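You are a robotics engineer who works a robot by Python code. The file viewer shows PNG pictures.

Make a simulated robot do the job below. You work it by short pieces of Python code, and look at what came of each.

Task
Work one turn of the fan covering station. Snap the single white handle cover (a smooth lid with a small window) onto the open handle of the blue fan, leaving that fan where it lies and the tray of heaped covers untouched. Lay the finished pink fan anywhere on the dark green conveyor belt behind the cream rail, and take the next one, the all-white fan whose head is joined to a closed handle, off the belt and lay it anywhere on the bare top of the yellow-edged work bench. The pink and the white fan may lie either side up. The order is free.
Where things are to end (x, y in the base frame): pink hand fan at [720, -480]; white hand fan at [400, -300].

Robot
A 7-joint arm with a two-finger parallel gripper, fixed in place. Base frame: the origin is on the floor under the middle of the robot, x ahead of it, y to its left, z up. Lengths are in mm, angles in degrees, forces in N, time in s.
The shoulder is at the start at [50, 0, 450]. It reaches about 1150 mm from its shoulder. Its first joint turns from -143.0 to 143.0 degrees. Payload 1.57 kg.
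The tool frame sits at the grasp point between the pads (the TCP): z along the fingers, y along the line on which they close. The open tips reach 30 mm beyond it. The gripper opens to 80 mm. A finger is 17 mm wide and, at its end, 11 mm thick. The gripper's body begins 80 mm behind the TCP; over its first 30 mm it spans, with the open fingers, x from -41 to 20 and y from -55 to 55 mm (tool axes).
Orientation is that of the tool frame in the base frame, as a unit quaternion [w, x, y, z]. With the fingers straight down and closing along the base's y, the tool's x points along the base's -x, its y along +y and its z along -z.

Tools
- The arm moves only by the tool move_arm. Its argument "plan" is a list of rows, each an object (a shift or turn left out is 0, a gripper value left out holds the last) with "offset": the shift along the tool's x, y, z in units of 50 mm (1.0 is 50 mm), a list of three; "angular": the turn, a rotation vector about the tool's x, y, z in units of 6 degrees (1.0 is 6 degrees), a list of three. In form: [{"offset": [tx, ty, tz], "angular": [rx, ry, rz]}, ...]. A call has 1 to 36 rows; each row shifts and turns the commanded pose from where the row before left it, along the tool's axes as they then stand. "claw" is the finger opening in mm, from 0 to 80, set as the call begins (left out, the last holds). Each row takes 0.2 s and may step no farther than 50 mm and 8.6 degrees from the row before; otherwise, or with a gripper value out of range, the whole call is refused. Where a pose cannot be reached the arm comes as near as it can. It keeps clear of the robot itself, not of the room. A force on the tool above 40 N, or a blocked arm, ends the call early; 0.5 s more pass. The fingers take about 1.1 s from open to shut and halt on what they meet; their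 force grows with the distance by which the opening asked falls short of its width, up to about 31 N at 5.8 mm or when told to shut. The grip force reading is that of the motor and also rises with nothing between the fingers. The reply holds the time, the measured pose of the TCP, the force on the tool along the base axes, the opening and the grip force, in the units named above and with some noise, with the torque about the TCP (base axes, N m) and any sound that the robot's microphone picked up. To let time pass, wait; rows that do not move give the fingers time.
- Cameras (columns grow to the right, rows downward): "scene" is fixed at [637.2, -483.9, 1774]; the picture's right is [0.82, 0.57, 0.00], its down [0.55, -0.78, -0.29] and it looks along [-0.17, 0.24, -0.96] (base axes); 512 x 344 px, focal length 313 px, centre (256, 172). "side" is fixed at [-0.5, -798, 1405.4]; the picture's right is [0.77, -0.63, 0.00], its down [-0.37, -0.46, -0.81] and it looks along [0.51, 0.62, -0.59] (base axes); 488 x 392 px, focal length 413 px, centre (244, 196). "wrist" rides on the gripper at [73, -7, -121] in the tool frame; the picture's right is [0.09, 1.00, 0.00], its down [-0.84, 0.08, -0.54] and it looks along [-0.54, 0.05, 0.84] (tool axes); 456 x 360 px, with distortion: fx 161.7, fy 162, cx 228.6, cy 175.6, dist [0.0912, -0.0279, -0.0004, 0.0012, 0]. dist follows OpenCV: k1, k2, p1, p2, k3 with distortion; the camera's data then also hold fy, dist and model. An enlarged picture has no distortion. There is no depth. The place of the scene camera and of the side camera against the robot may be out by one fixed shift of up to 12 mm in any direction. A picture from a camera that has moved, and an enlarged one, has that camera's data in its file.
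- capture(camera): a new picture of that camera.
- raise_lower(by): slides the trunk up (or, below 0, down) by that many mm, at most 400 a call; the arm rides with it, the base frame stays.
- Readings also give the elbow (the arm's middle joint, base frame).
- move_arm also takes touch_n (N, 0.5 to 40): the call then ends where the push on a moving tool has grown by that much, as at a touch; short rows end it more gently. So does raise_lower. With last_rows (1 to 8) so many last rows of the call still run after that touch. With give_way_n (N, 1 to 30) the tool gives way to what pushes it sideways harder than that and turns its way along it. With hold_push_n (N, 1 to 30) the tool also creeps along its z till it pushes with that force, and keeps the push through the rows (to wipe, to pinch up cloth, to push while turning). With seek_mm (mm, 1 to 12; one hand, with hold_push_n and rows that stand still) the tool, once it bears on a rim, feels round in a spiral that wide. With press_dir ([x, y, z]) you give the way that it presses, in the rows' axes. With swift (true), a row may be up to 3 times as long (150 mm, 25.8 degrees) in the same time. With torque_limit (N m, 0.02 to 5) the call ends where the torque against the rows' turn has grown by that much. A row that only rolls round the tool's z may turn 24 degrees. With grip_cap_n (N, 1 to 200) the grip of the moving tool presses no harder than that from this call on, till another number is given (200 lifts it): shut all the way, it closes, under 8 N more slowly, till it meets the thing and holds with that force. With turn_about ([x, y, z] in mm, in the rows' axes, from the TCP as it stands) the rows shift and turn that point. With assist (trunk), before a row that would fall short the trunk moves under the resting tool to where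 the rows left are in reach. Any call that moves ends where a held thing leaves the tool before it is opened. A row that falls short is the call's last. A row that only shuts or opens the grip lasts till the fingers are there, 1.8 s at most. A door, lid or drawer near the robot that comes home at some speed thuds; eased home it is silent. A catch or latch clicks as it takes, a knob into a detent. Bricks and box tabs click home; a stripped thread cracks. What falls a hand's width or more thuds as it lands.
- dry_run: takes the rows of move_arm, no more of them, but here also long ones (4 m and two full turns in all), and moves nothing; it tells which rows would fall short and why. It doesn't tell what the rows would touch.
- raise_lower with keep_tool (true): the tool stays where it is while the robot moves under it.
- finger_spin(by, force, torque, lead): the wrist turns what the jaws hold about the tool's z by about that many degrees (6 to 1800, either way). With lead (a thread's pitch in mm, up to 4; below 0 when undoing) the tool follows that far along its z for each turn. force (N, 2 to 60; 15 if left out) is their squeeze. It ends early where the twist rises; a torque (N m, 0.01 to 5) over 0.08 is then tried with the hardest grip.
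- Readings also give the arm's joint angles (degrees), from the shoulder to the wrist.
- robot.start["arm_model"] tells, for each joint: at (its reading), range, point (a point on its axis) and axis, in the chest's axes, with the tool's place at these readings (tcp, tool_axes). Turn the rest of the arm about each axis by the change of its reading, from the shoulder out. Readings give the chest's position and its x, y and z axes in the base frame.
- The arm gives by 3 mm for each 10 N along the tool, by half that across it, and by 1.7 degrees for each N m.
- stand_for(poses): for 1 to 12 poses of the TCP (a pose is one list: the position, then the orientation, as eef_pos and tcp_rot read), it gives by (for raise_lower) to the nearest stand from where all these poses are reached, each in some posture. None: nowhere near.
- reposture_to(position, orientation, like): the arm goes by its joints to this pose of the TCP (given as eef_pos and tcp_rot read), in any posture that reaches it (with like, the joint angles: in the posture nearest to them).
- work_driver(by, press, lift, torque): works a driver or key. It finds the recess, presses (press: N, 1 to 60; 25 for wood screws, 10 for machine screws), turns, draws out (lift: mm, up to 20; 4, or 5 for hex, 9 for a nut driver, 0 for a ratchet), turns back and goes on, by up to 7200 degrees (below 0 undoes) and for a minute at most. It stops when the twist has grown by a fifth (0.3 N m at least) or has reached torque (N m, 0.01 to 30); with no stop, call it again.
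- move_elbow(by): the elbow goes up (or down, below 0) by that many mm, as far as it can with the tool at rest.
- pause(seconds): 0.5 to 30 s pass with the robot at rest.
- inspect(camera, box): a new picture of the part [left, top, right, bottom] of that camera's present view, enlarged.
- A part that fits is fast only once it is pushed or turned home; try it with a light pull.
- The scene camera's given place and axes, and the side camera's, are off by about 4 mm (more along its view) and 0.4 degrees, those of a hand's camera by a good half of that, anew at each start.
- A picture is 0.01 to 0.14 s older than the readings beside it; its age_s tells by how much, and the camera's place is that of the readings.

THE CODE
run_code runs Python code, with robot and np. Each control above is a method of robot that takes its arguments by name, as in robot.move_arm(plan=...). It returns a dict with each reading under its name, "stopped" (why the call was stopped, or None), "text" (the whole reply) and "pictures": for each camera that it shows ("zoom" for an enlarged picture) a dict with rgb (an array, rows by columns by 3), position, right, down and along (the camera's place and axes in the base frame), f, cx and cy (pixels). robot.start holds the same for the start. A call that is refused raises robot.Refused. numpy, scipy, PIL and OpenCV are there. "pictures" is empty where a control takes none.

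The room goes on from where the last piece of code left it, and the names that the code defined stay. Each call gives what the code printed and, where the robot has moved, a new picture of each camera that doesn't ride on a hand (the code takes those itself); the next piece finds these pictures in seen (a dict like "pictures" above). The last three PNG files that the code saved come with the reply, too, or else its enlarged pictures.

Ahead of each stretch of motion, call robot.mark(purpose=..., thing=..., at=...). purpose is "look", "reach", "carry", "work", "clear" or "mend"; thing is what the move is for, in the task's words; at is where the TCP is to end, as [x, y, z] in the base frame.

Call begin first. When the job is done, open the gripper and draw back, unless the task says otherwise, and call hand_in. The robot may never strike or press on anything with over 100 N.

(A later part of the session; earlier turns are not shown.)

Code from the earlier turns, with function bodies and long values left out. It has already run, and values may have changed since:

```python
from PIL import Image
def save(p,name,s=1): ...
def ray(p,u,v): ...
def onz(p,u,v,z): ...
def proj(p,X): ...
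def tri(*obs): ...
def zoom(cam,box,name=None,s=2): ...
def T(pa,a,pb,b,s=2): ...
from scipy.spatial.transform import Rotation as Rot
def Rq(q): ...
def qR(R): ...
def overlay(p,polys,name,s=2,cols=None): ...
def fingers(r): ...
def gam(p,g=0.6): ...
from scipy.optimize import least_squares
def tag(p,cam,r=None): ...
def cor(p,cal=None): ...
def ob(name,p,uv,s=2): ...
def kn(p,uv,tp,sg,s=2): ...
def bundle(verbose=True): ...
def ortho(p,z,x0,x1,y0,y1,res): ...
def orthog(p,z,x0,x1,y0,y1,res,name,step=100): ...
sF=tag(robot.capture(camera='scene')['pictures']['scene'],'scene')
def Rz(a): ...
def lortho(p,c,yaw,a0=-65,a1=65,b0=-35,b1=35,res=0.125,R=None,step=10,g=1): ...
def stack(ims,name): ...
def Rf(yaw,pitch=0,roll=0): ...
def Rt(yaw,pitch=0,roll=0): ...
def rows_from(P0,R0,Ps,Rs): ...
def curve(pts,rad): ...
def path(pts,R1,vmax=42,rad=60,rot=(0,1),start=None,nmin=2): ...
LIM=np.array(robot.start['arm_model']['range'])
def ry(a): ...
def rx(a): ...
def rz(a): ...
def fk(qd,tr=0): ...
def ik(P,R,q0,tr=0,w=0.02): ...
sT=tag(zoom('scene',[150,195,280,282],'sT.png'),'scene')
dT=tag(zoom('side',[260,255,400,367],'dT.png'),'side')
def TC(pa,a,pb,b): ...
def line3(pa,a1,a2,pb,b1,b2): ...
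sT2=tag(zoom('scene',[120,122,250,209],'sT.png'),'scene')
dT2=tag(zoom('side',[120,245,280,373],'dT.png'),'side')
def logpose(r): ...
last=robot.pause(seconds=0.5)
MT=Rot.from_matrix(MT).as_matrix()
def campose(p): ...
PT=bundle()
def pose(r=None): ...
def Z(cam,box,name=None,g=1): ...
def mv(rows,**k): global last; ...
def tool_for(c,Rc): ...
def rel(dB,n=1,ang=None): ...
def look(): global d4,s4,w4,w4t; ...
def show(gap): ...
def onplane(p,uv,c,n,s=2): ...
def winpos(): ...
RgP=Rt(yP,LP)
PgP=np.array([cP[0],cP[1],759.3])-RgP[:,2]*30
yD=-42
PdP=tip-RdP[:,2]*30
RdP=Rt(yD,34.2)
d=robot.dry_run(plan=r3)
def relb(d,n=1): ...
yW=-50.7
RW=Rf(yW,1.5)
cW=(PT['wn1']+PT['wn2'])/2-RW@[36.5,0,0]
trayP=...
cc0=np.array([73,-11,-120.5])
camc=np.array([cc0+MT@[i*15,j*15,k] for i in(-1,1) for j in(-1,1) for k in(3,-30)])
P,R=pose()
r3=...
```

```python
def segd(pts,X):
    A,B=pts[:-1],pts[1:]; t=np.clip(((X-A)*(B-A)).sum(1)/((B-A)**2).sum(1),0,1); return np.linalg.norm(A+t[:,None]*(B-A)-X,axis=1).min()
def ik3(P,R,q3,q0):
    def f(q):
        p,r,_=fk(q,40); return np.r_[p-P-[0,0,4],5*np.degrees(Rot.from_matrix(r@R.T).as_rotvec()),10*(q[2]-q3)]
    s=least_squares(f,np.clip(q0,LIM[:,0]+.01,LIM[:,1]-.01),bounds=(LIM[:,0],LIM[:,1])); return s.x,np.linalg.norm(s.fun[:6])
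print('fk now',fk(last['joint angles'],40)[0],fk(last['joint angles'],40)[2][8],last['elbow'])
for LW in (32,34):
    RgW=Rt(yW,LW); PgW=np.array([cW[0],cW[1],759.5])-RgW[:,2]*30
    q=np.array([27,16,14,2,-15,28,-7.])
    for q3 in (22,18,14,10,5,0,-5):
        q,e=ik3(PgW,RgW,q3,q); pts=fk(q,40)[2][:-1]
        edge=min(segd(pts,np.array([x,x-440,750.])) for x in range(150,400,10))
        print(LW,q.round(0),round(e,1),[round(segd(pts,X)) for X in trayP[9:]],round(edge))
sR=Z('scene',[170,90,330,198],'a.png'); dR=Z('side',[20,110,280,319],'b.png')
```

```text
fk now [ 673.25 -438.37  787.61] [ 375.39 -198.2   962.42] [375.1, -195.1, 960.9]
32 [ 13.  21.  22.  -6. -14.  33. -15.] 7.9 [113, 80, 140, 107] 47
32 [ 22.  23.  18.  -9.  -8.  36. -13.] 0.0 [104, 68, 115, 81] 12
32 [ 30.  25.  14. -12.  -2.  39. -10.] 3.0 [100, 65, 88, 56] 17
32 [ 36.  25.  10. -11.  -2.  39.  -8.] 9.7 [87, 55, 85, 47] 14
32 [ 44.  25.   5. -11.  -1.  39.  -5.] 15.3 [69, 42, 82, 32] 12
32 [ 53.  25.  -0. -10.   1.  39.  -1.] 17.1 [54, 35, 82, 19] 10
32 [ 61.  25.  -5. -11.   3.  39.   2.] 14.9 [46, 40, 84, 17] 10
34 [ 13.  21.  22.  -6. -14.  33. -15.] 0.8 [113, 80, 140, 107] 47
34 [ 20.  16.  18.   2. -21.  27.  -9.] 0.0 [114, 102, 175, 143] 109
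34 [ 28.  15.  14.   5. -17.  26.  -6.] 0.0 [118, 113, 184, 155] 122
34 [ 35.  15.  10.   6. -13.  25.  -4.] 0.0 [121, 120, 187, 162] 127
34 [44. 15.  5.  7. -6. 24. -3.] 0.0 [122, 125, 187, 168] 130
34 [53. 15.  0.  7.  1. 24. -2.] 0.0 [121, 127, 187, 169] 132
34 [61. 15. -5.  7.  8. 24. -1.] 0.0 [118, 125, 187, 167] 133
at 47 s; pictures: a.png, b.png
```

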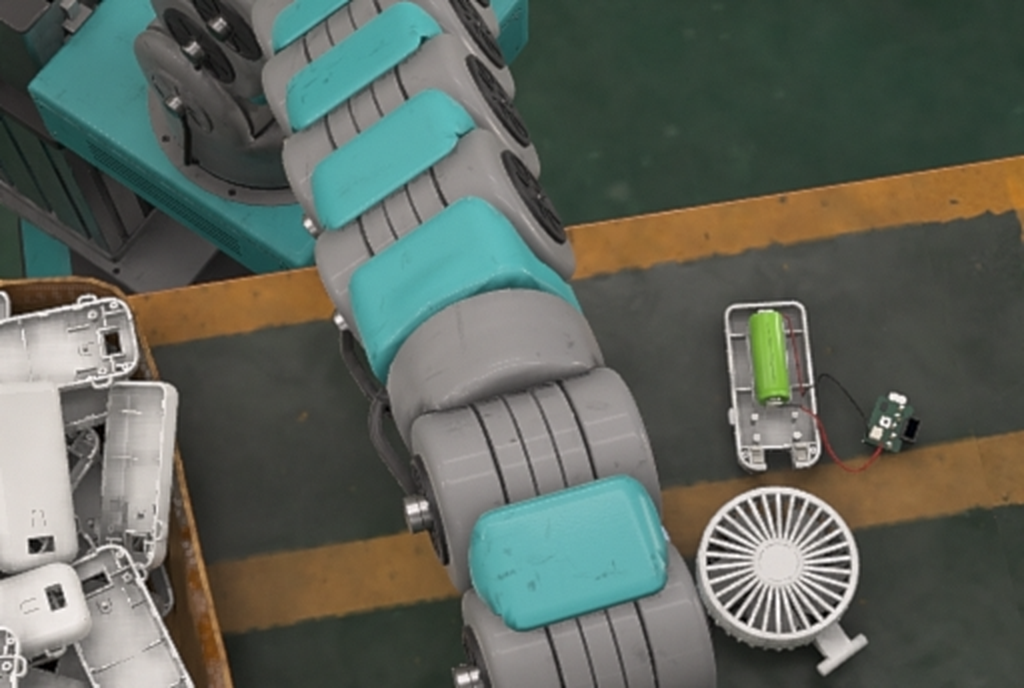

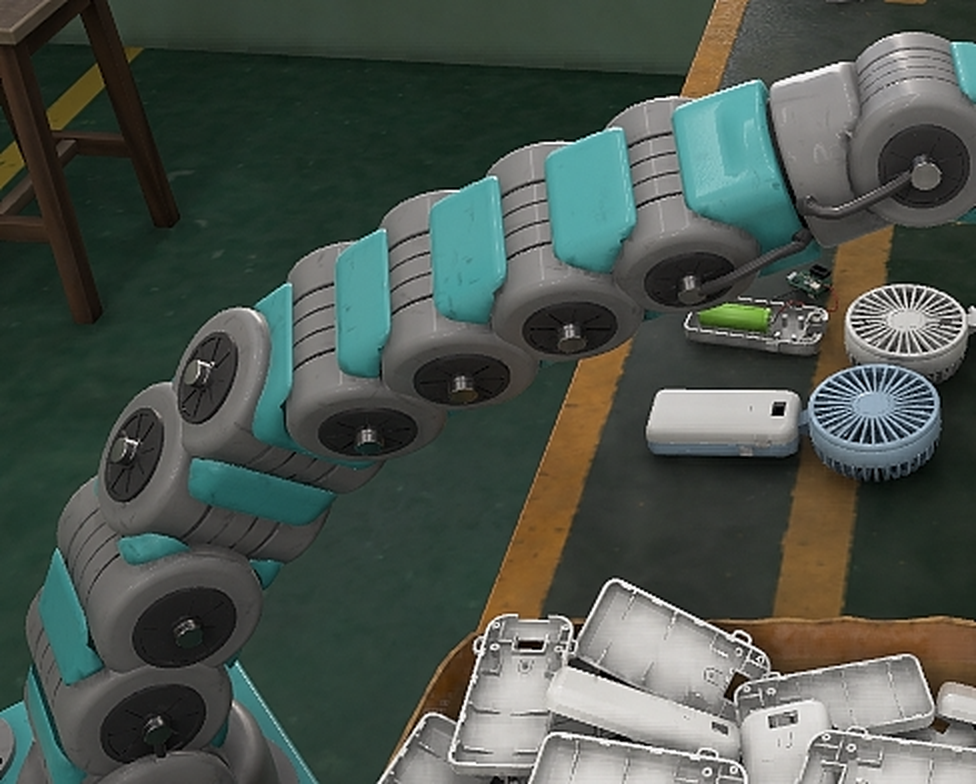

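```python
def sim(rows,q,Wt=np.ones(7)):
    q=np.array(q,float); P,R,_=fk(q,40); out=[]
    for r in rows:
        Pn=P+R@np.array(r.get('offset',[0,0,0]))*50; rv=np.radians(np.array(r.get('angular',[0,0,0]))*6)
        for t in (.25,.5,.75,1):
            p=P+(Pn-P)*t; Rr=R@Rot.from_rotvec(rv*t).as_matrix()
            def f(q):
                a,b,_=fk(q,40); return np.r_[a-p,5*np.degrees(Rot.from_matrix(b@Rr.T).as_rotvec())]
            for it in range(4):
                e=f(q); J=np.array([(f(q+np.eye(7)[i]*1e-3)-e)/1e-3 for i in range(7)]).T*Wt
                q=np.clip(q-Wt*(J.T@np.linalg.solve(J@J.T+0.05*np.eye(6),e)),LIM[:,0],LIM[:,1])
        P,R=Pn,Rr; out.append((q.copy(),np.linalg.norm(f(q))))
    return out
def clear(q):
    P,R,pts=fk(q,40); pts=pts[:-1]-[0,0,3]; c=(P-[0,0,4]+camc@R.T); c=c[c[:,2].argmin()]
    return f"tcp {(P-[0,0,4]).round(0)} tray {min(segd(pts,X) for X in trayP):.0f} edge {min(segd(pts,np.array([x,x-440,750.])) for x in range(150,400,10)):.0f} cam {c.round(0)}"
rows,_=path([PgP+[0,0,62],PdP+[-8,8,58],PdP+[0,0,12]],RdP,rad=50,vmax=40,start=(PgP,RgP))
print('check',sim(rows,[-9.7,4.4,-6.9,19.9,-16.5,23.1,63.4])[-1])
LW=34; RgW=Rt(yW,LW); PgW=np.array([cW[0],cW[1],760.])-RgW[:,2]*30; preW=PgW+[0,0,14]-RgW[:,2]*22
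P,R=pose(); up=P+[0,0,12]-R[:,2]*38
r1,Ps1=path([up,preW+[4,12,12],preW],RgW,rad=35,rot=(0.15,0.9),vmax=36); r2,_=path([PgW],RgW,start=(preW,RgW))
for q,e in sim(r1+r2,last['joint angles']): print(q.round(0),round(e,1),clear(q))
print('joint way')
r0,_=path([up],R); q0=sim(r0,last['joint angles'])[-1][0]
q1,e=ik3(preW,RgW,4,np.array([44,15,5,7,-6,24,-3.])); print(q0,q1,e)
for t in np.linspace(0,1,7): print(clear(q0+(q1-q0)*t))
for q,e in sim(r2,q1): print(q.round(0),round(e,1),clear(q))
```

```text
check (array([  5.75,  14.82,  15.33,   4.2 , -25.49,  26.15,   4.23]), np.float64(3.647375805826584e-08))
[  5.  14.  16.   5. -27.  25.   6.] 0.0 tcp [ 671. -436.  790.] tray 183 edge 141 cam [ 574. -345.  832.]
[  5.  14.  15.   5. -28.  26.   5.] 0.0 tcp [ 663. -432.  809.] tray 188 edge 147 cam [ 566. -341.  851.]
[  6.  13.  15.   5. -28.  27.   4.] 0.0 tcp [ 639. -445.  827.] tray 187 edge 153 cam [ 544. -352.  869.]
[  8.  13.  16.   4. -29.  27.   2.] 0.0 tcp [ 615. -471.  827.] tray 177 edge 152 cam [ 523. -376.  870.]
[  9.  13.  17.   4. -29.  27.   0.] 0.0 tcp [ 592. -497.  828.] tray 167 edge 149 cam [ 502. -400.  870.]
[ 11.  13.  18.   3. -28.  28.  -2.] 0.0 tcp [ 568. -524.  828.] tray 155 edge 143 cam [ 481. -424.  870.]
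[ 12.  14.  18.   2. -27.  29.  -5.] 0.0 tcp [ 545. -550.  828.] tray 141 edge 132 cam [ 461. -448.  871.]
[ 15.  15.  18.   0. -24.  30.  -8.] 0.0 tcp [ 522. -577.  827.] tray 123 edge 117 cam [ 440. -472.  870.]
[ 17.  16.  18.  -0. -22.  30. -10.] 0.0 tcp [ 511. -593.  821.] tray 110 edge 107 cam [ 429. -489.  864.]
[ 17.  16.  19.  -0. -21.  30. -10.] 0.0 tcp [ 509. -598.  816.] tray 106 edge 105 cam [ 427. -494.  859.]
[ 17.  16.  19.   1. -22.  29. -10.] 0.0 tcp [ 513. -603.  800.] tray 103 edge 105 cam [ 431. -499.  843.]
[ 16.  16.  20.   1. -22.  28. -10.] 0.0 tcp [ 517. -608.  784.] tray 98 edge 103 cam [ 435. -503.  827.]
joint way
[  5.37  13.47  14.52   4.49 -27.52  27.1    5.4 ] [45.72 14.42  4.    5.88 -4.62 26.29 -2.8 ] 1.3284945990447568e-12
tcp [ 657. -424.  827.] tray 195 edge 151 cam [ 561. -333.  869.]
tcp [ 638. -456.  831.] tray 181 edge 147 cam [ 544. -362.  872.]
tcp [ 617. -487.  832.] tray 168 edge 143 cam [ 525. -391.  873.]
tcp [ 594. -516.  832.] tray 157 edge 139 cam [ 504. -418.  873.]
tcp [ 569. -545.  829.] tray 146 edge 136 cam [ 481. -445.  870.]
tcp [ 541. -573.  824.] tray 135 edge 134 cam [ 457. -471.  866.]
tcp [ 512. -600.  817.] tray 126 edge 132 cam [ 430. -495.  860.]
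[46. 15.  4.  7. -5. 25. -3.] 0.0 tcp [ 516. -604.  801.] tray 123 edge 131 cam [ 434. -500.  844.]
[46. 15.  4.  7. -5. 24. -3.] 0.0 tcp [ 519. -609.  785.] tray 114 edge 129 cam [ 438. -505.  828.]
at 47 s; pictures: none, as the robot has not moved
```

```python
P,R=pose(); dK=Z('side',[295,165,395,245]); overlay(cor(gam(dK,.6)),[[P+R@c] for c in camc],'b.png')
print(TC(sT,(312,90),dT,(85,272)),TC(sT,(322,318),dT,(412,370)))
for LW,a in ((34,-8),(35,-8)):
    RgW=Rt(yW,LW); PgW=np.array([cW[0],cW[1],760.5])+Rz(yW)@[a,0,0]-RgW[:,2]*30; preW=PgW+[0,0,10]-RgW[:,2]*22
    up=P+[0,0,14]-R[:,2]*38
    r1,Ps1=path([up,preW+[0,14,14],preW],RgW,rad=30,rot=(0.15,0.9),vmax=36); r2,_=path([PgW,PgW+Rz(yW)@[4,0,0]],RgW,start=(preW,RgW),rad=1,nmin=4)
    print(LW,a,robot.dry_run(plan=r1+r2)['text'])
    for q,e in sim(r1+r2,last['joint angles']): print(q.round(0),round(e,1),clear(q))
```

```text
(array([ 358.63, -445.96,  809.49]), np.float64(1.1)) (array([ 413.23, -513.55,  791.67]), np.float64(1.0))
34 -8 every row is in reach
[  5.  14.  16.   5. -27.  25.   6.] 0.0 tcp [ 671. -436.  790.] tray 183 edge 140 cam [ 574. -345.  832.]
[  5.  14.  15.   5. -27.  26.   5.] 0.0 tcp [ 664. -431.  809.] tray 189 edge 146 cam [ 567. -340.  852.]
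[  6.  13.  15.   5. -28.  27.   4.] 0.0 tcp [ 639. -442.  828.] tray 189 edge 154 cam [ 544. -349.  871.]
[  8.  13.  16.   5. -29.  27.   3.] 0.0 tcp [ 614. -467.  828.] tray 180 edge 157 cam [ 522. -372.  871.]
[  9.  12.  17.   5. -30.  27.   2.] 0.0 tcp [ 589. -493.  828.] tray 172 edge 158 cam [ 499. -395.  870.]
[ 10.  12.  18.   5. -30.  27.  -0.] 0.0 tcp [ 563. -518.  828.] tray 162 edge 156 cam [ 476. -418.  870.]
[ 12.  13.  19.   4. -30.  27.  -3.] 0.0 tcp [ 538. -544.  827.] tray 152 edge 150 cam [ 454. -442.  870.]
[ 13.  13.  19.   3. -29.  28.  -6.] 0.0 tcp [ 513. -570.  826.] tray 139 edge 141 cam [ 432. -465.  869.]
[ 15.  14.  20.   2. -27.  28.  -8.] 0.0 tcp [ 504. -587.  818.] tray 126 edge 129 cam [ 423. -482.  861.]
[ 15.  14.  20.   2. -26.  28.  -9.] 0.0 tcp [ 504. -592.  813.] tray 120 edge 125 cam [ 422. -488.  856.]
[ 15.  15.  20.   2. -26.  28.  -9.] 0.0 tcp [ 505. -593.  809.] tray 119 edge 124 cam [ 424. -489.  852.]
[ 15.  15.  20.   2. -26.  27.  -9.] 0.0 tcp [ 509. -597.  797.] tray 114 edge 122 cam [ 427. -493.  840.]
[ 15.  15.  21.   2. -25.  27.  -9.] 0.0 tcp [ 512. -601.  785.] tray 108 edge 119 cam [ 430. -497.  828.]
[ 15.  15.  20.   2. -24.  27. -10.] 0.0 tcp [ 515. -604.  785.] tray 103 edge 111 cam [ 433. -500.  828.]
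35 -8 every row is in reach
[  5.  14.  16.   5. -27.  25.   6.] 0.0 tcp [ 671. -436.  790.] tray 183 edge 140 cam [ 574. -345.  832.]
[  5.  14.  15.   5. -27.  26.   5.] 0.0 tcp [ 664. -431.  809.] tray 189 edge 146 cam [ 567. -340.  852.]
[  6.  13.  15.   5. -28.  27.   5.] 0.0 tcp [ 639. -442.  828.] tray 189 edge 155 cam [ 544. -349.  870.]
[  8.  12.  16.   5. -30.  27.   4.] 0.0 tcp [ 614. -467.  828.] tray 181 edge 160 cam [ 521. -372.  870.]
[  9.  12.  17.   5. -31.  26.   2.] 0.0 tcp [ 588. -493.  828.] tray 173 edge 162 cam [ 498. -395.  869.]
[ 10.  12.  18.   5. -31.  26.   1.] 0.0 tcp [ 563. -518.  827.] tray 161 edge 161 cam [ 476. -418.  868.]
[ 12.  12.  19.   5. -32.  27.  -2.] 0.0 tcp [ 538. -543.  827.] tray 154 edge 158 cam [ 453. -441.  868.]
[ 13.  12.  20.   4. -31.  27.  -4.] 0.0 tcp [ 513. -569.  825.] tray 146 edge 151 cam [ 431. -464.  866.]
[ 14.  13.  20.   3. -29.  27.  -7.] 0.0 tcp [ 504. -586.  817.] tray 133 edge 140 cam [ 422. -481.  858.]
[ 14.  14.  20.   3. -28.  27.  -8.] 0.0 tcp [ 504. -591.  812.] tray 127 edge 135 cam [ 421. -486.  853.]
[ 14.  14.  20.   3. -28.  27.  -8.] 0.0 tcp [ 505. -593.  808.] tray 125 edge 135 cam [ 423. -488.  849.]
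[ 14.  14.  21.   3. -28.  26.  -8.] 0.0 tcp [ 508. -597.  797.] tray 120 edge 131 cam [ 426. -492.  837.]
[ 14.  14.  21.   3. -27.  26.  -8.] 0.0 tcp [ 512. -601.  785.] tray 112 edge 128 cam [ 430. -496.  825.]
[ 15.  15.  21.   3. -26.  26.  -9.] 0.0 tcp [ 514. -604.  784.] tray 109 edge 121 cam [ 432. -499.  825.]
at 47 s; pictures: scene, side, b.png
```

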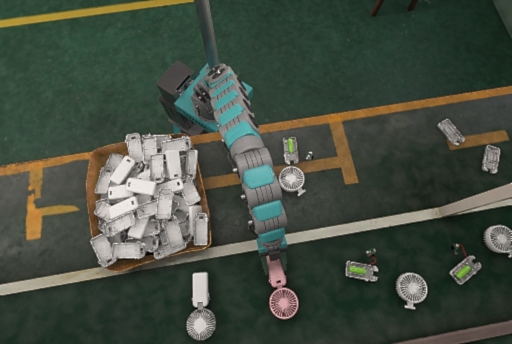

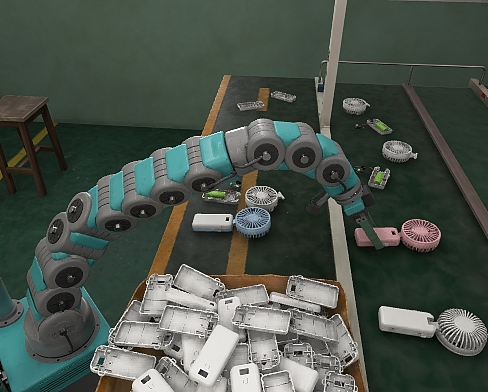

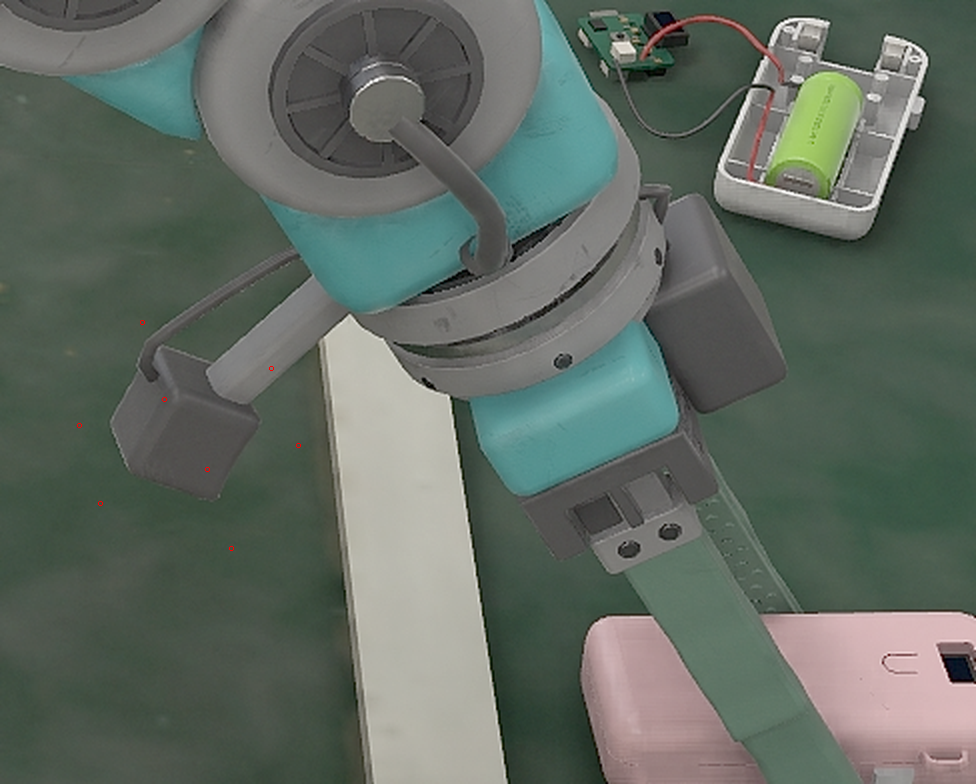

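```python
robot.mark(purpose='clear',thing='pink fan',at=[float(a) for a in P])
mv([{}],claw=66)
robot.mark(purpose='reach',thing='white fan',at=[float(a) for a in PgW])
P,R=pose(); up=P+[0,0,16]-R[:,2]*38
r1,Ps1=path([up,preW+[0,14,14],preW],RgW,rad=28,rot=(0.15,0.9),vmax=33)
mv(r1); print(clear(last['joint angles']))
w8=Z('wrist',[130,70,340,236]); d8=Z('side',[288,225,488,386],'b.png'); s8=Z('scene',[143,266,259,344])
stack([lortho(p,cW,0,R=RW,a0=-60,a1=100,b0=-45,b1=45,res=0.2) for p in (w8,s8)],'o1.png')
```

```text
clock: 47.5
eef_pos: [674.0, -437.9, 782.3]
tcp_rot: [0.274, 0.342, 0.893, -0.105]
contact_force: [0.1, -0.1, -0.6]
mean force: [-0.04, 0.05, 0.13]
wrist_torque: [-0.04, -0.01, 0.0]
width: 66.2
grasp_force: 0.0
joint angles: [5.3, 14.3, 15.7, 5.4, -27.2, 25.1, 5.6]
trunk travel left (down, up): [-210.0, 0.0]
campose [ 675.01 -440.1   783.1 ] ypr [-41.95  34.18  -0.18]
clock: 50.2
eef_pos: [506.9, -592.7, 811.9]
tcp_rot: [0.269, 0.408, 0.863, -0.128]
contact_force: [0.6, -0.4, -0.6]
wrist_torque: [0.0, 0.0, -0.02]
width: 66.2
grasp_force: 0.3
joint angles: [15.0, 13.8, 19.9, 2.7, -27.2, 27.3, -7.9]
trunk travel left (down, up): [-210.0, 0.0]
campose [ 507.58 -592.04  812.26] ypr [-50.59  34.65  -0.02]
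tcp [ 505. -591.  810.] tray 125 edge 133 cam [ 423. -486.  852.]
at 50 s; pictures: scene, side, b.png, o1.png
```

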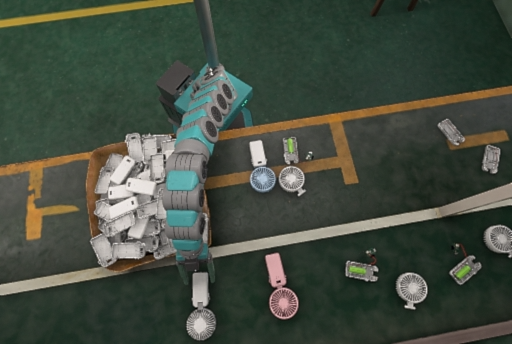

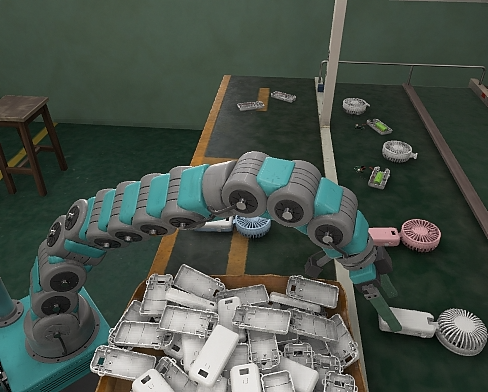

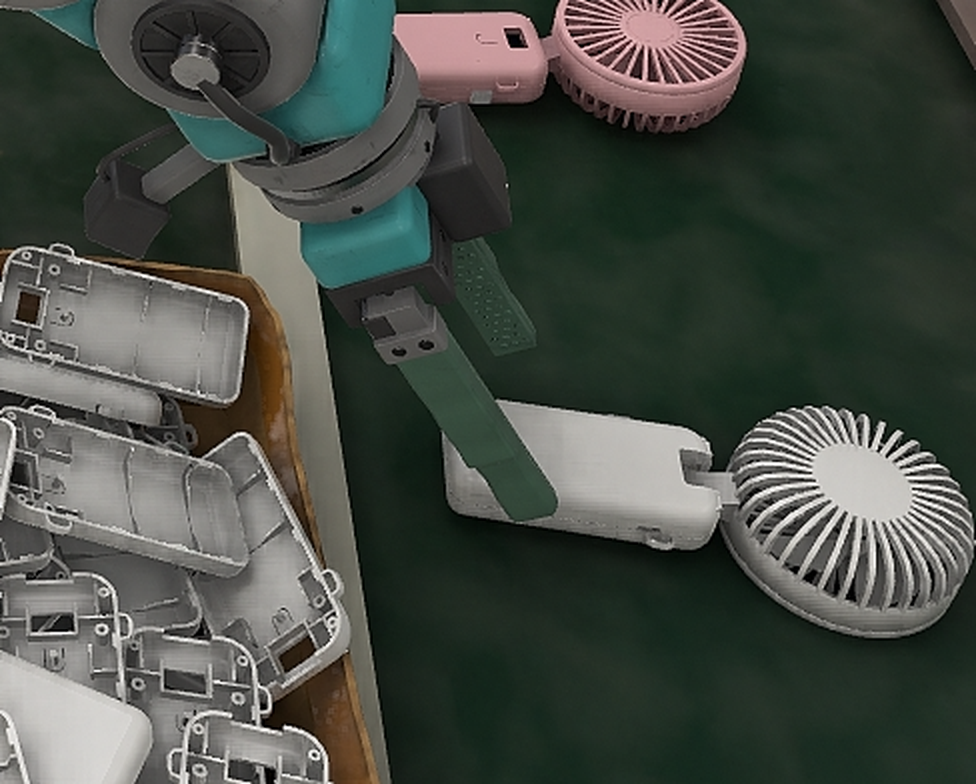

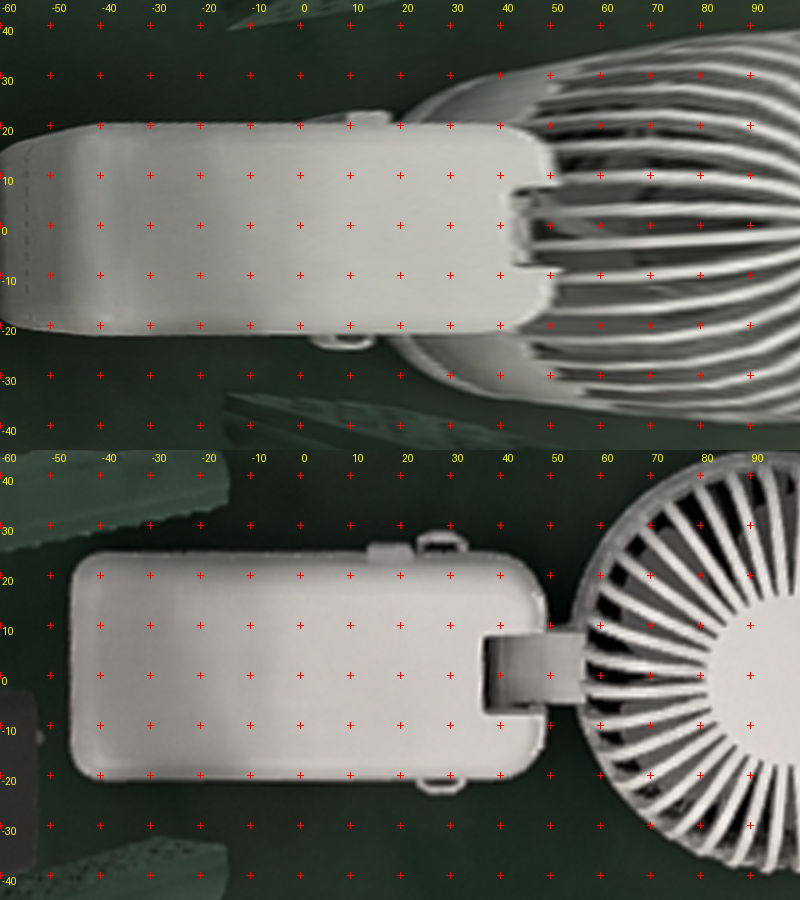

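```python
r2,_=path([PgW+[0,0,1]-RW[:,1]*0.3],RgW,vmax=12)
d=robot.dry_run(plan=r2); print(d['text'])
mv(r2,touch_n=5); print(clear(last['joint angles']))
if last['stopped'] is None:
    mv([{}],claw=35)
w9=Z('wrist',[130,70,340,236],'a.png'); d9=Z('side',[288,225,488,386],'b.png')
P,R=pose()
RdW=Rt(-45,35); PdW=np.array([400,-300,0])-Rz(-45)@[52,0,0]-RdW[:,2]*30; PdW[2]=P[2]; print(PdW)
r3,Ps3=path([P+[2,22,48],(545,-500,858),(470,-360,858),PdW+[6,-6,66],PdW+[0,0,12]],RdW,rad=40,vmax=38)
print(robot.dry_run(plan=r3)['text'])
for q,e in sim(r3,last['joint angles']): print(q.round(0),round(e,1),clear(q))
```

```text
every row is in reach
clock: 51.9
eef_pos: [513.1, -602.6, 785.3]
tcp_rot: [0.271, 0.408, 0.862, -0.129]
contact_force: [-0.2, -0.8, -0.1]
wrist_torque: [-0.01, 0.02, 0.0]
width: 66.2
grasp_force: 0.1
joint angles: [14.8, 14.1, 20.8, 3.5, -27.3, 25.8, -7.7]
trunk travel left (down, up): [-210.0, 0.0]
campose [ 514.92 -602.7   785.61] ypr [-50.74  35.03  -0.05]
tcp [ 512. -601.  782.] tray 110 edge 127 cam [ 430. -496.  824.]
clock: 52.9
eef_pos: [513.4, -602.3, 784.9]
tcp_rot: [0.272, 0.408, 0.862, -0.129]
contact_force: [-0.2, -0.6, 0.2]
mean force: [0.0, 0.21, 0.07]
wrist_torque: [0.0, 0.03, -0.01]
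width: 43.4
grasp_force: 25.1
joint angles: [14.7, 14.0, 20.8, 3.6, -27.5, 25.7, -7.5]
trunk travel left (down, up): [-210.0, 0.0]
campose [ 515.26 -602.33  785.23] ypr [-50.81  35.08   0.02]
[ 351.06 -251.06  785.23]
every row is in reach
[ 15.  14.  21.   3. -27.  26.  -7.] 0.0 tcp [ 513. -597.  790.] tray 117 edge 129 cam [ 431. -492.  831.]
[ 15.  14.  20.   3. -27.  27.  -7.] 0.0 tcp [ 514. -587.  809.] tray 126 edge 132 cam [ 432. -483.  850.]
[ 14.  13.  19.   3. -29.  28.  -5.] 0.0 tcp [ 520. -562.  833.] tray 146 edge 146 cam [ 437. -459.  874.]
[ 12.  11.  18.   5. -33.  27.  -0.] 0.0 tcp [ 531. -531.  846.] tray 171 edge 169 cam [ 447. -428.  887.]
[ 12.   9.  17.   8. -36.  26.   6.] 0.0 tcp [ 534. -496.  854.] tray 184 edge 195 cam [ 449. -394.  895.]
[ 13.   7.  16.  11. -39.  25.  12.] 0.0 tcp [ 523. -463.  856.] tray 191 edge 223 cam [ 438. -361.  897.]
[ 15.   5.  15.  14. -40.  24.  18.] 0.0 tcp [ 506. -431.  856.] tray 192 edge 245 cam [ 420. -330.  897.]
[ 16.   3.  14.  17. -40.  23.  22.] 0.0 tcp [ 490. -400.  856.] tray 196 edge 260 cam [ 402. -299.  897.]
[ 17.   1.  13.  19. -40.  23.  26.] 0.0 tcp [ 471. -369.  856.] tray 206 edge 271 cam [ 383. -269.  897.]
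[ 18.  -1.  12.  21. -40.  22.  28.] 0.0 tcp [ 448. -342.  855.] tray 200 edge 280 cam [ 360. -243.  896.]
[ 19.  -3.  12.  23. -40.  22.  30.] 0.0 tcp [ 422. -317.  854.] tray 187 edge 262 cam [ 333. -219.  895.]
[ 20.  -5.  11.  24. -40.  22.  32.] 0.0 tcp [ 396. -293.  852.] tray 181 edge 246 cam [ 306. -196.  893.]
[ 21.  -6.  11.  26. -39.  22.  33.] 0.0 tcp [ 370. -270.  848.] tray 180 edge 232 cam [ 279. -173.  889.]
[ 23.  -8.  11.  28. -39.  20.  35.] 0.0 tcp [ 352. -253.  824.] tray 165 edge 204 cam [ 260. -157.  865.]
[ 26.  -8.  11.  30. -40.  19.  36.] 0.0 tcp [ 349. -250.  803.] tray 152 edge 182 cam [ 257. -154.  844.]
[ 26.  -8.  11.  30. -40.  19.  36.] 0.0 tcp [ 348. -249.  796.] tray 147 edge 175 cam [ 256. -153.  837.]
at 53 s; pictures: scene, side, a.png, b.png
```

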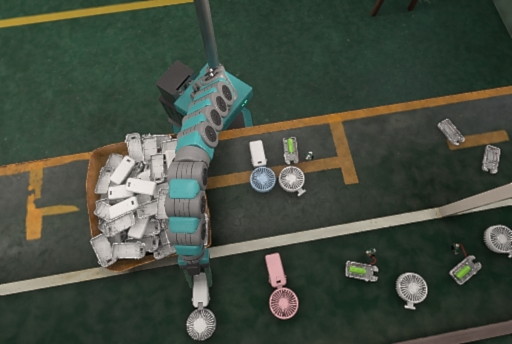

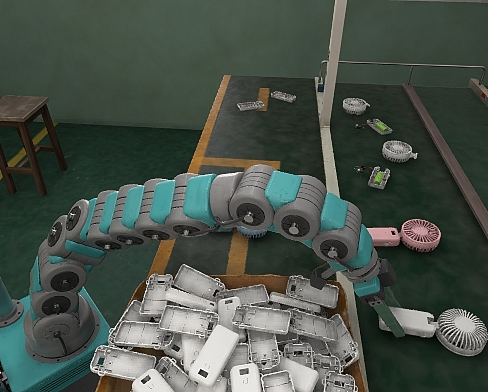

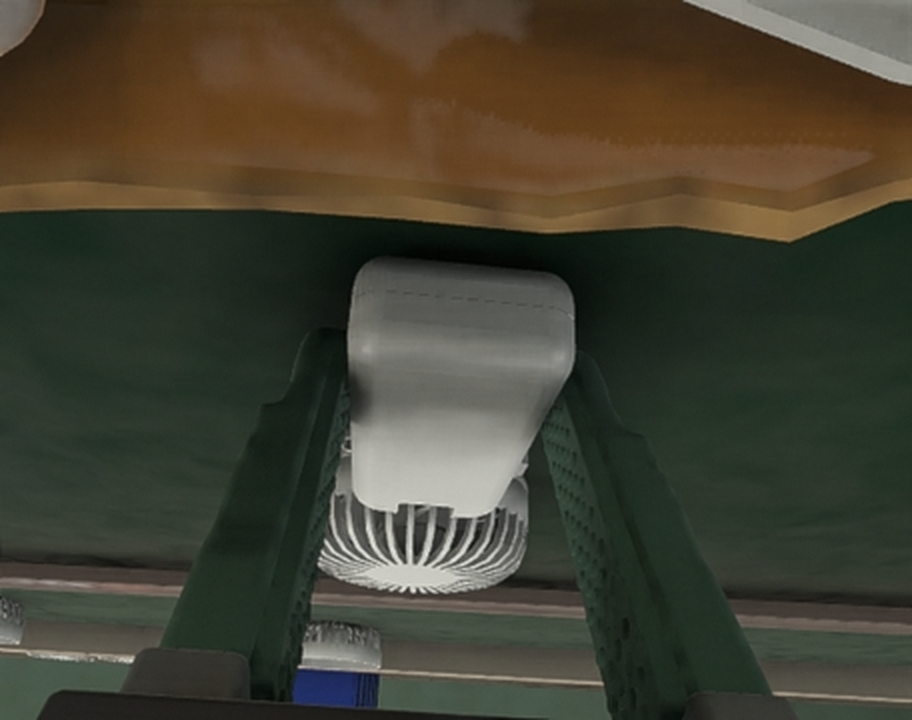

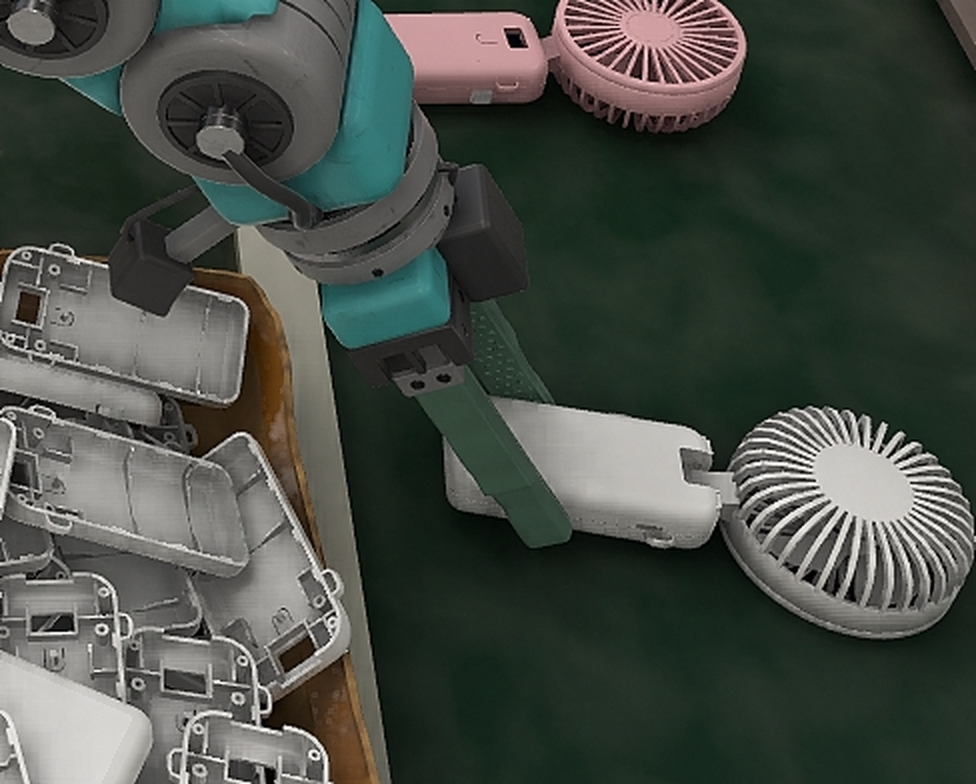

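```python
r3,Ps3=path([P+[4,20,50],(550,-505,862),(475,-360,860),PdW+[6,-6,66],PdW+[0,0,12]],RdW,rad=38,vmax=36)
d=robot.dry_run(plan=r3); print(d['text']); S=sim(r3,last['joint angles']); print(min(q[3] for q,e in S))
if d['text'].startswith('every') and min(q[3] for q,e in S)>0:
    robot.mark(purpose='carry',thing='white fan',at=[float(a) for a in PdW])
    mv(r3)
    w10=Z('wrist',[130,70,340,236],'a.png'); d10=Z('side',[140,170,320,315],'b.png'); s10=Z('scene',[160,115,330,229],'c.png')
```

```text
every row is in reach
2.1145176495823903
clock: 56.8
eef_pos: [348.6, -249.1, 800.7]
tcp_rot: [0.275, 0.366, 0.882, -0.114]
contact_force: [-0.6, -0.3, -1.7]
wrist_torque: [0.05, 0.05, -0.01]
width: 43.4
grasp_force: 25.4
joint angles: [26.2, -7.8, 11.3, 29.9, -40.4, 18.9, 36.3]
trunk travel left (down, up): [-210.0, 0.0]
campose [ 347.92 -250.43  801.62] ypr [-44.96  34.68  -0.01]
at 57 s; pictures: scene, side, a.png, b.png, c.png
```

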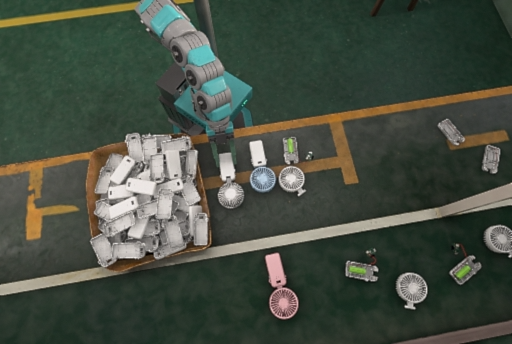

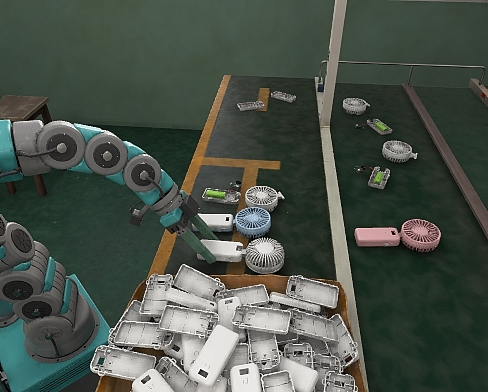

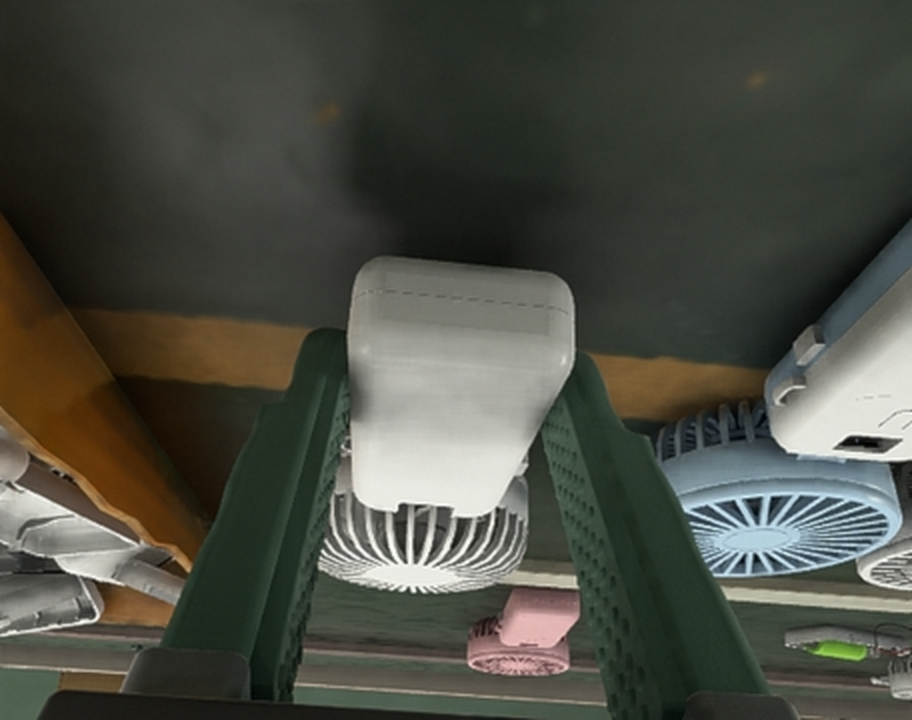

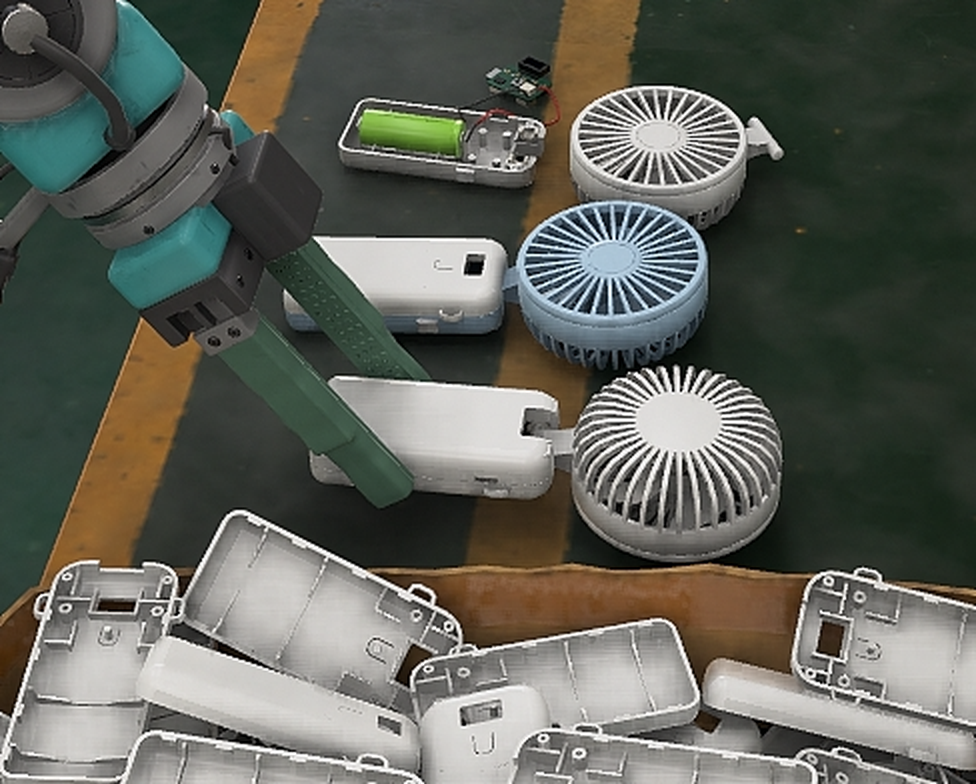

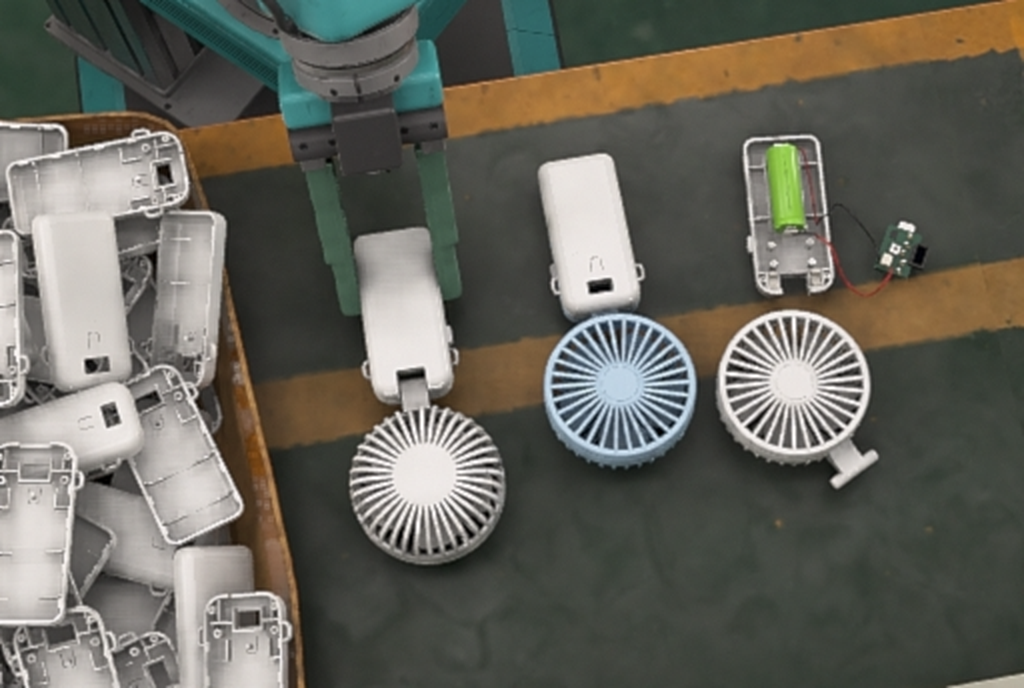

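```python
mv(relb([1.5,-0.8,-11],3)+relb([0,0,-12],6),touch_n=3.5)
P,R=pose(); rr,_=path([P+[0,0,45]-R[:,2]*75],R,vmax=36); print(robot.dry_run(plan=rr)['text'])
for q,e in sim(rr,last['joint angles']): print(q.round(0),round(e,1),clear(q))
```

```text
clock: 59.1
eef_pos: [347.7, -252.4, 782.3]
tcp_rot: [0.28, 0.364, 0.881, -0.116]
contact_force: [-1.2, 0.6, 0.8]
wrist_torque: [0.0, -0.02, -0.02]
width: 43.4
grasp_force: 25.0
joint angles: [28.9, -7.8, 10.9, 31.0, -40.8, 17.1, 36.9]
trunk travel left (down, up): [-210.0, 0.0]
stopped in row 9: the force on the tool changed by as much as was asked; the commanded pose now lies on the row's line, as far along as the tool got
campose [ 349.14 -252.05  782.26] ypr [-44.91  35.41  -0.13]
every row is in reach
[ 28.  -8.  11.  31. -41.  18.  37.] 0.0 tcp [ 346. -251.  786.] tray 139 edge 165 cam [ 254. -155.  826.]
[ 26.  -8.  11.  30. -40.  19.  36.] 0.0 tcp [ 341. -246.  804.] tray 154 edge 182 cam [ 249. -150.  844.]
[ 22.  -9.  11.  29. -39.  21.  36.] 0.0 tcp [ 333. -238.  833.] tray 181 edge 211 cam [ 241. -141.  873.]
[ 19.  -9.  10.  27. -37.  23.  35.] 0.0 tcp [ 324. -229.  863.] tray 210 edge 240 cam [ 232. -133.  903.]
[ 16.  -9.   9.  26. -36.  25.  34.] 0.0 tcp [ 319. -224.  880.] tray 227 edge 258 cam [ 227. -128.  920.]
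[ 16.  -9.   9.  26. -36.  25.  34.] 0.0 tcp [ 317. -222.  886.] tray 233 edge 264 cam [ 225. -126.  926.]
at 59 s; pictures: scene, side
```

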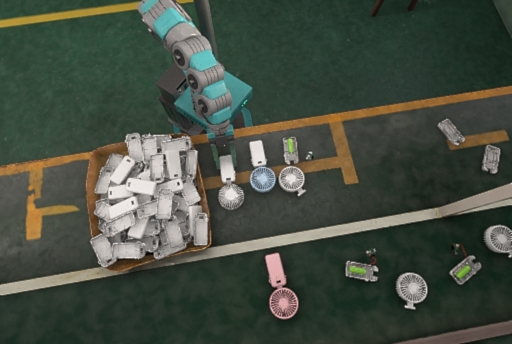

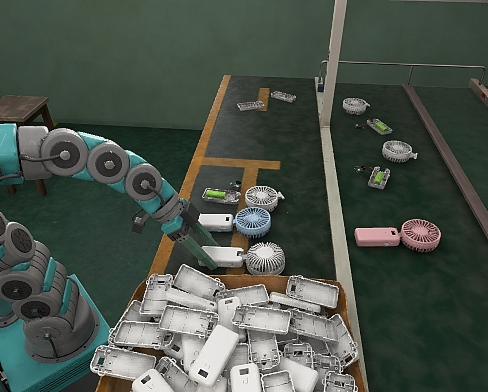

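```python
Pe=P+[0,0,45]-R[:,2]*75
robot.mark(purpose='clear',thing='white fan',at=[float(a) for a in Pe])
mv([{},{},{},{}]+rr,claw=70)
sE=tag(robot.capture(camera='scene')['pictures']['scene'],'scene')
orthog(sE,775,100,1000,-800,150,1,'map.png')
sT3=Z('scene',[150,195,280,282]); sT4=Z('scene',[120,122,250,209])
df=lambda a,b: Image.fromarray(np.clip(np.abs(a['rgb'].astype(int)-b['rgb'].astype(int))*3,0,255).astype(np.uint8))
stack([df(sE,sF),df(sT3,sT),df(sT4,sT2)],'diff.png')
dE=Z('side',[180,190,295,282],'b.png'); look(); winpos()
```

```text
clock: 62.5
eef_pos: [318.7, -220.3, 886.5]
tcp_rot: [0.277, 0.365, 0.882, -0.114]
contact_force: [-0.2, -0.6, 0.1]
wrist_torque: [-0.03, -0.02, -0.01]
width: 70.4
grasp_force: 0.1
joint angles: [16.2, -9.3, 8.9, 26.0, -35.0, 25.0, 33.2]
trunk travel left (down, up): [-210.0, 0.0]
campose [ 319.89 -221.07  887.63] ypr [-44.92  34.9    0.02]
window offset [-1.34 -0.75  0.95]
at 63 s; pictures: scene, side, map.png, diff.png, b.png
```

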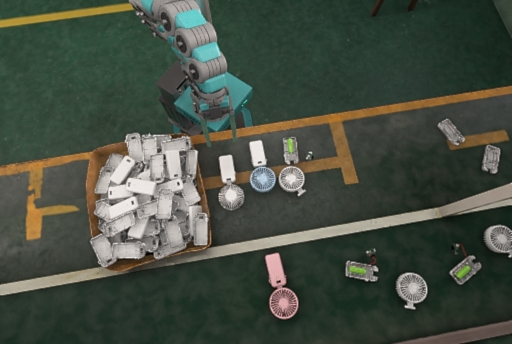

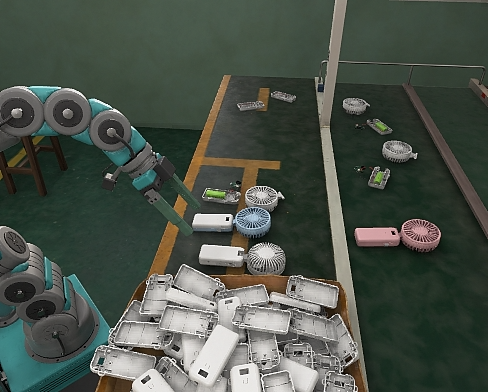

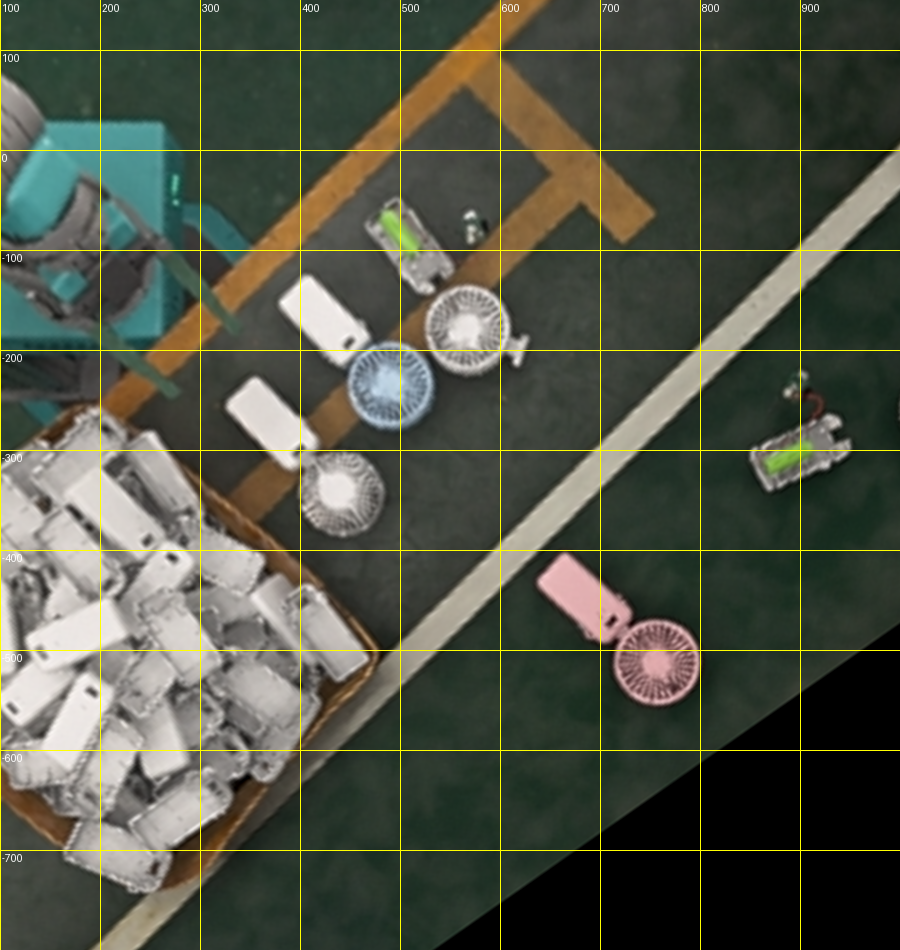

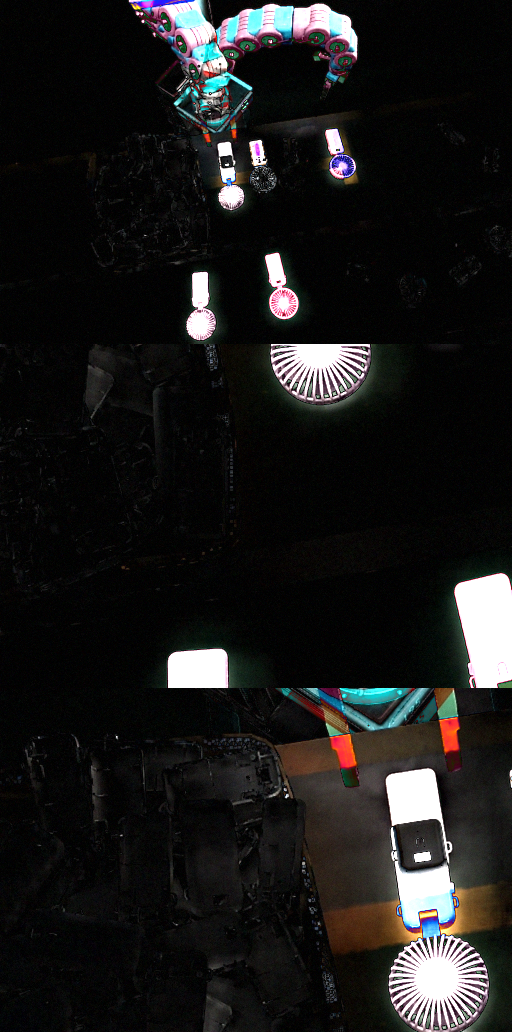

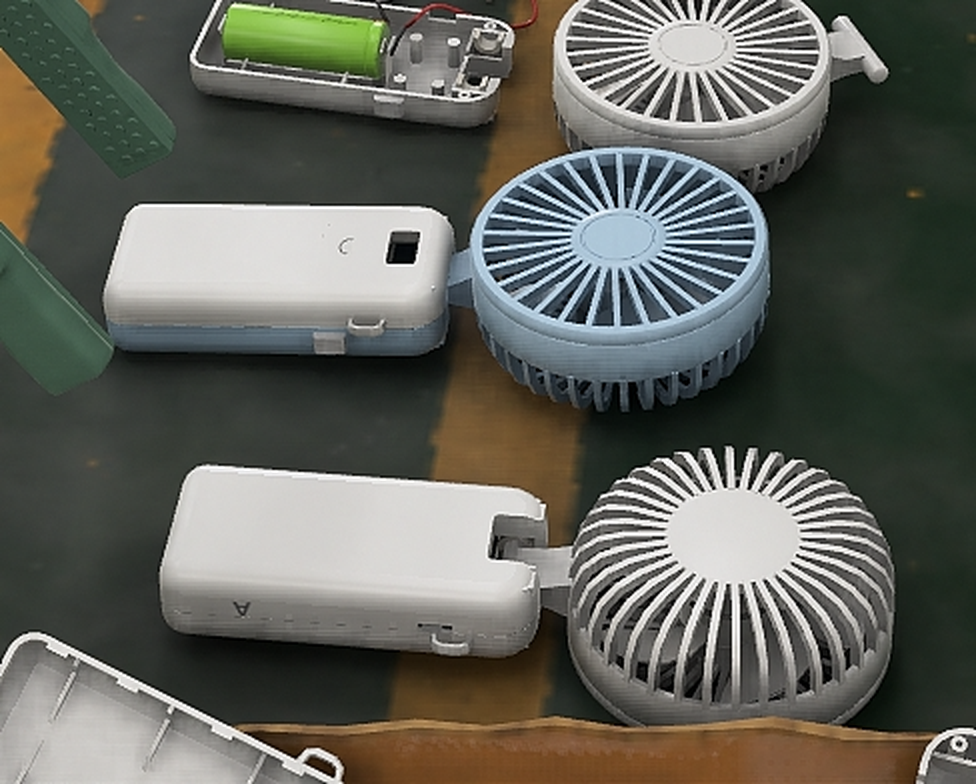

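Request:
hand_in()

```text
Handed in.
```

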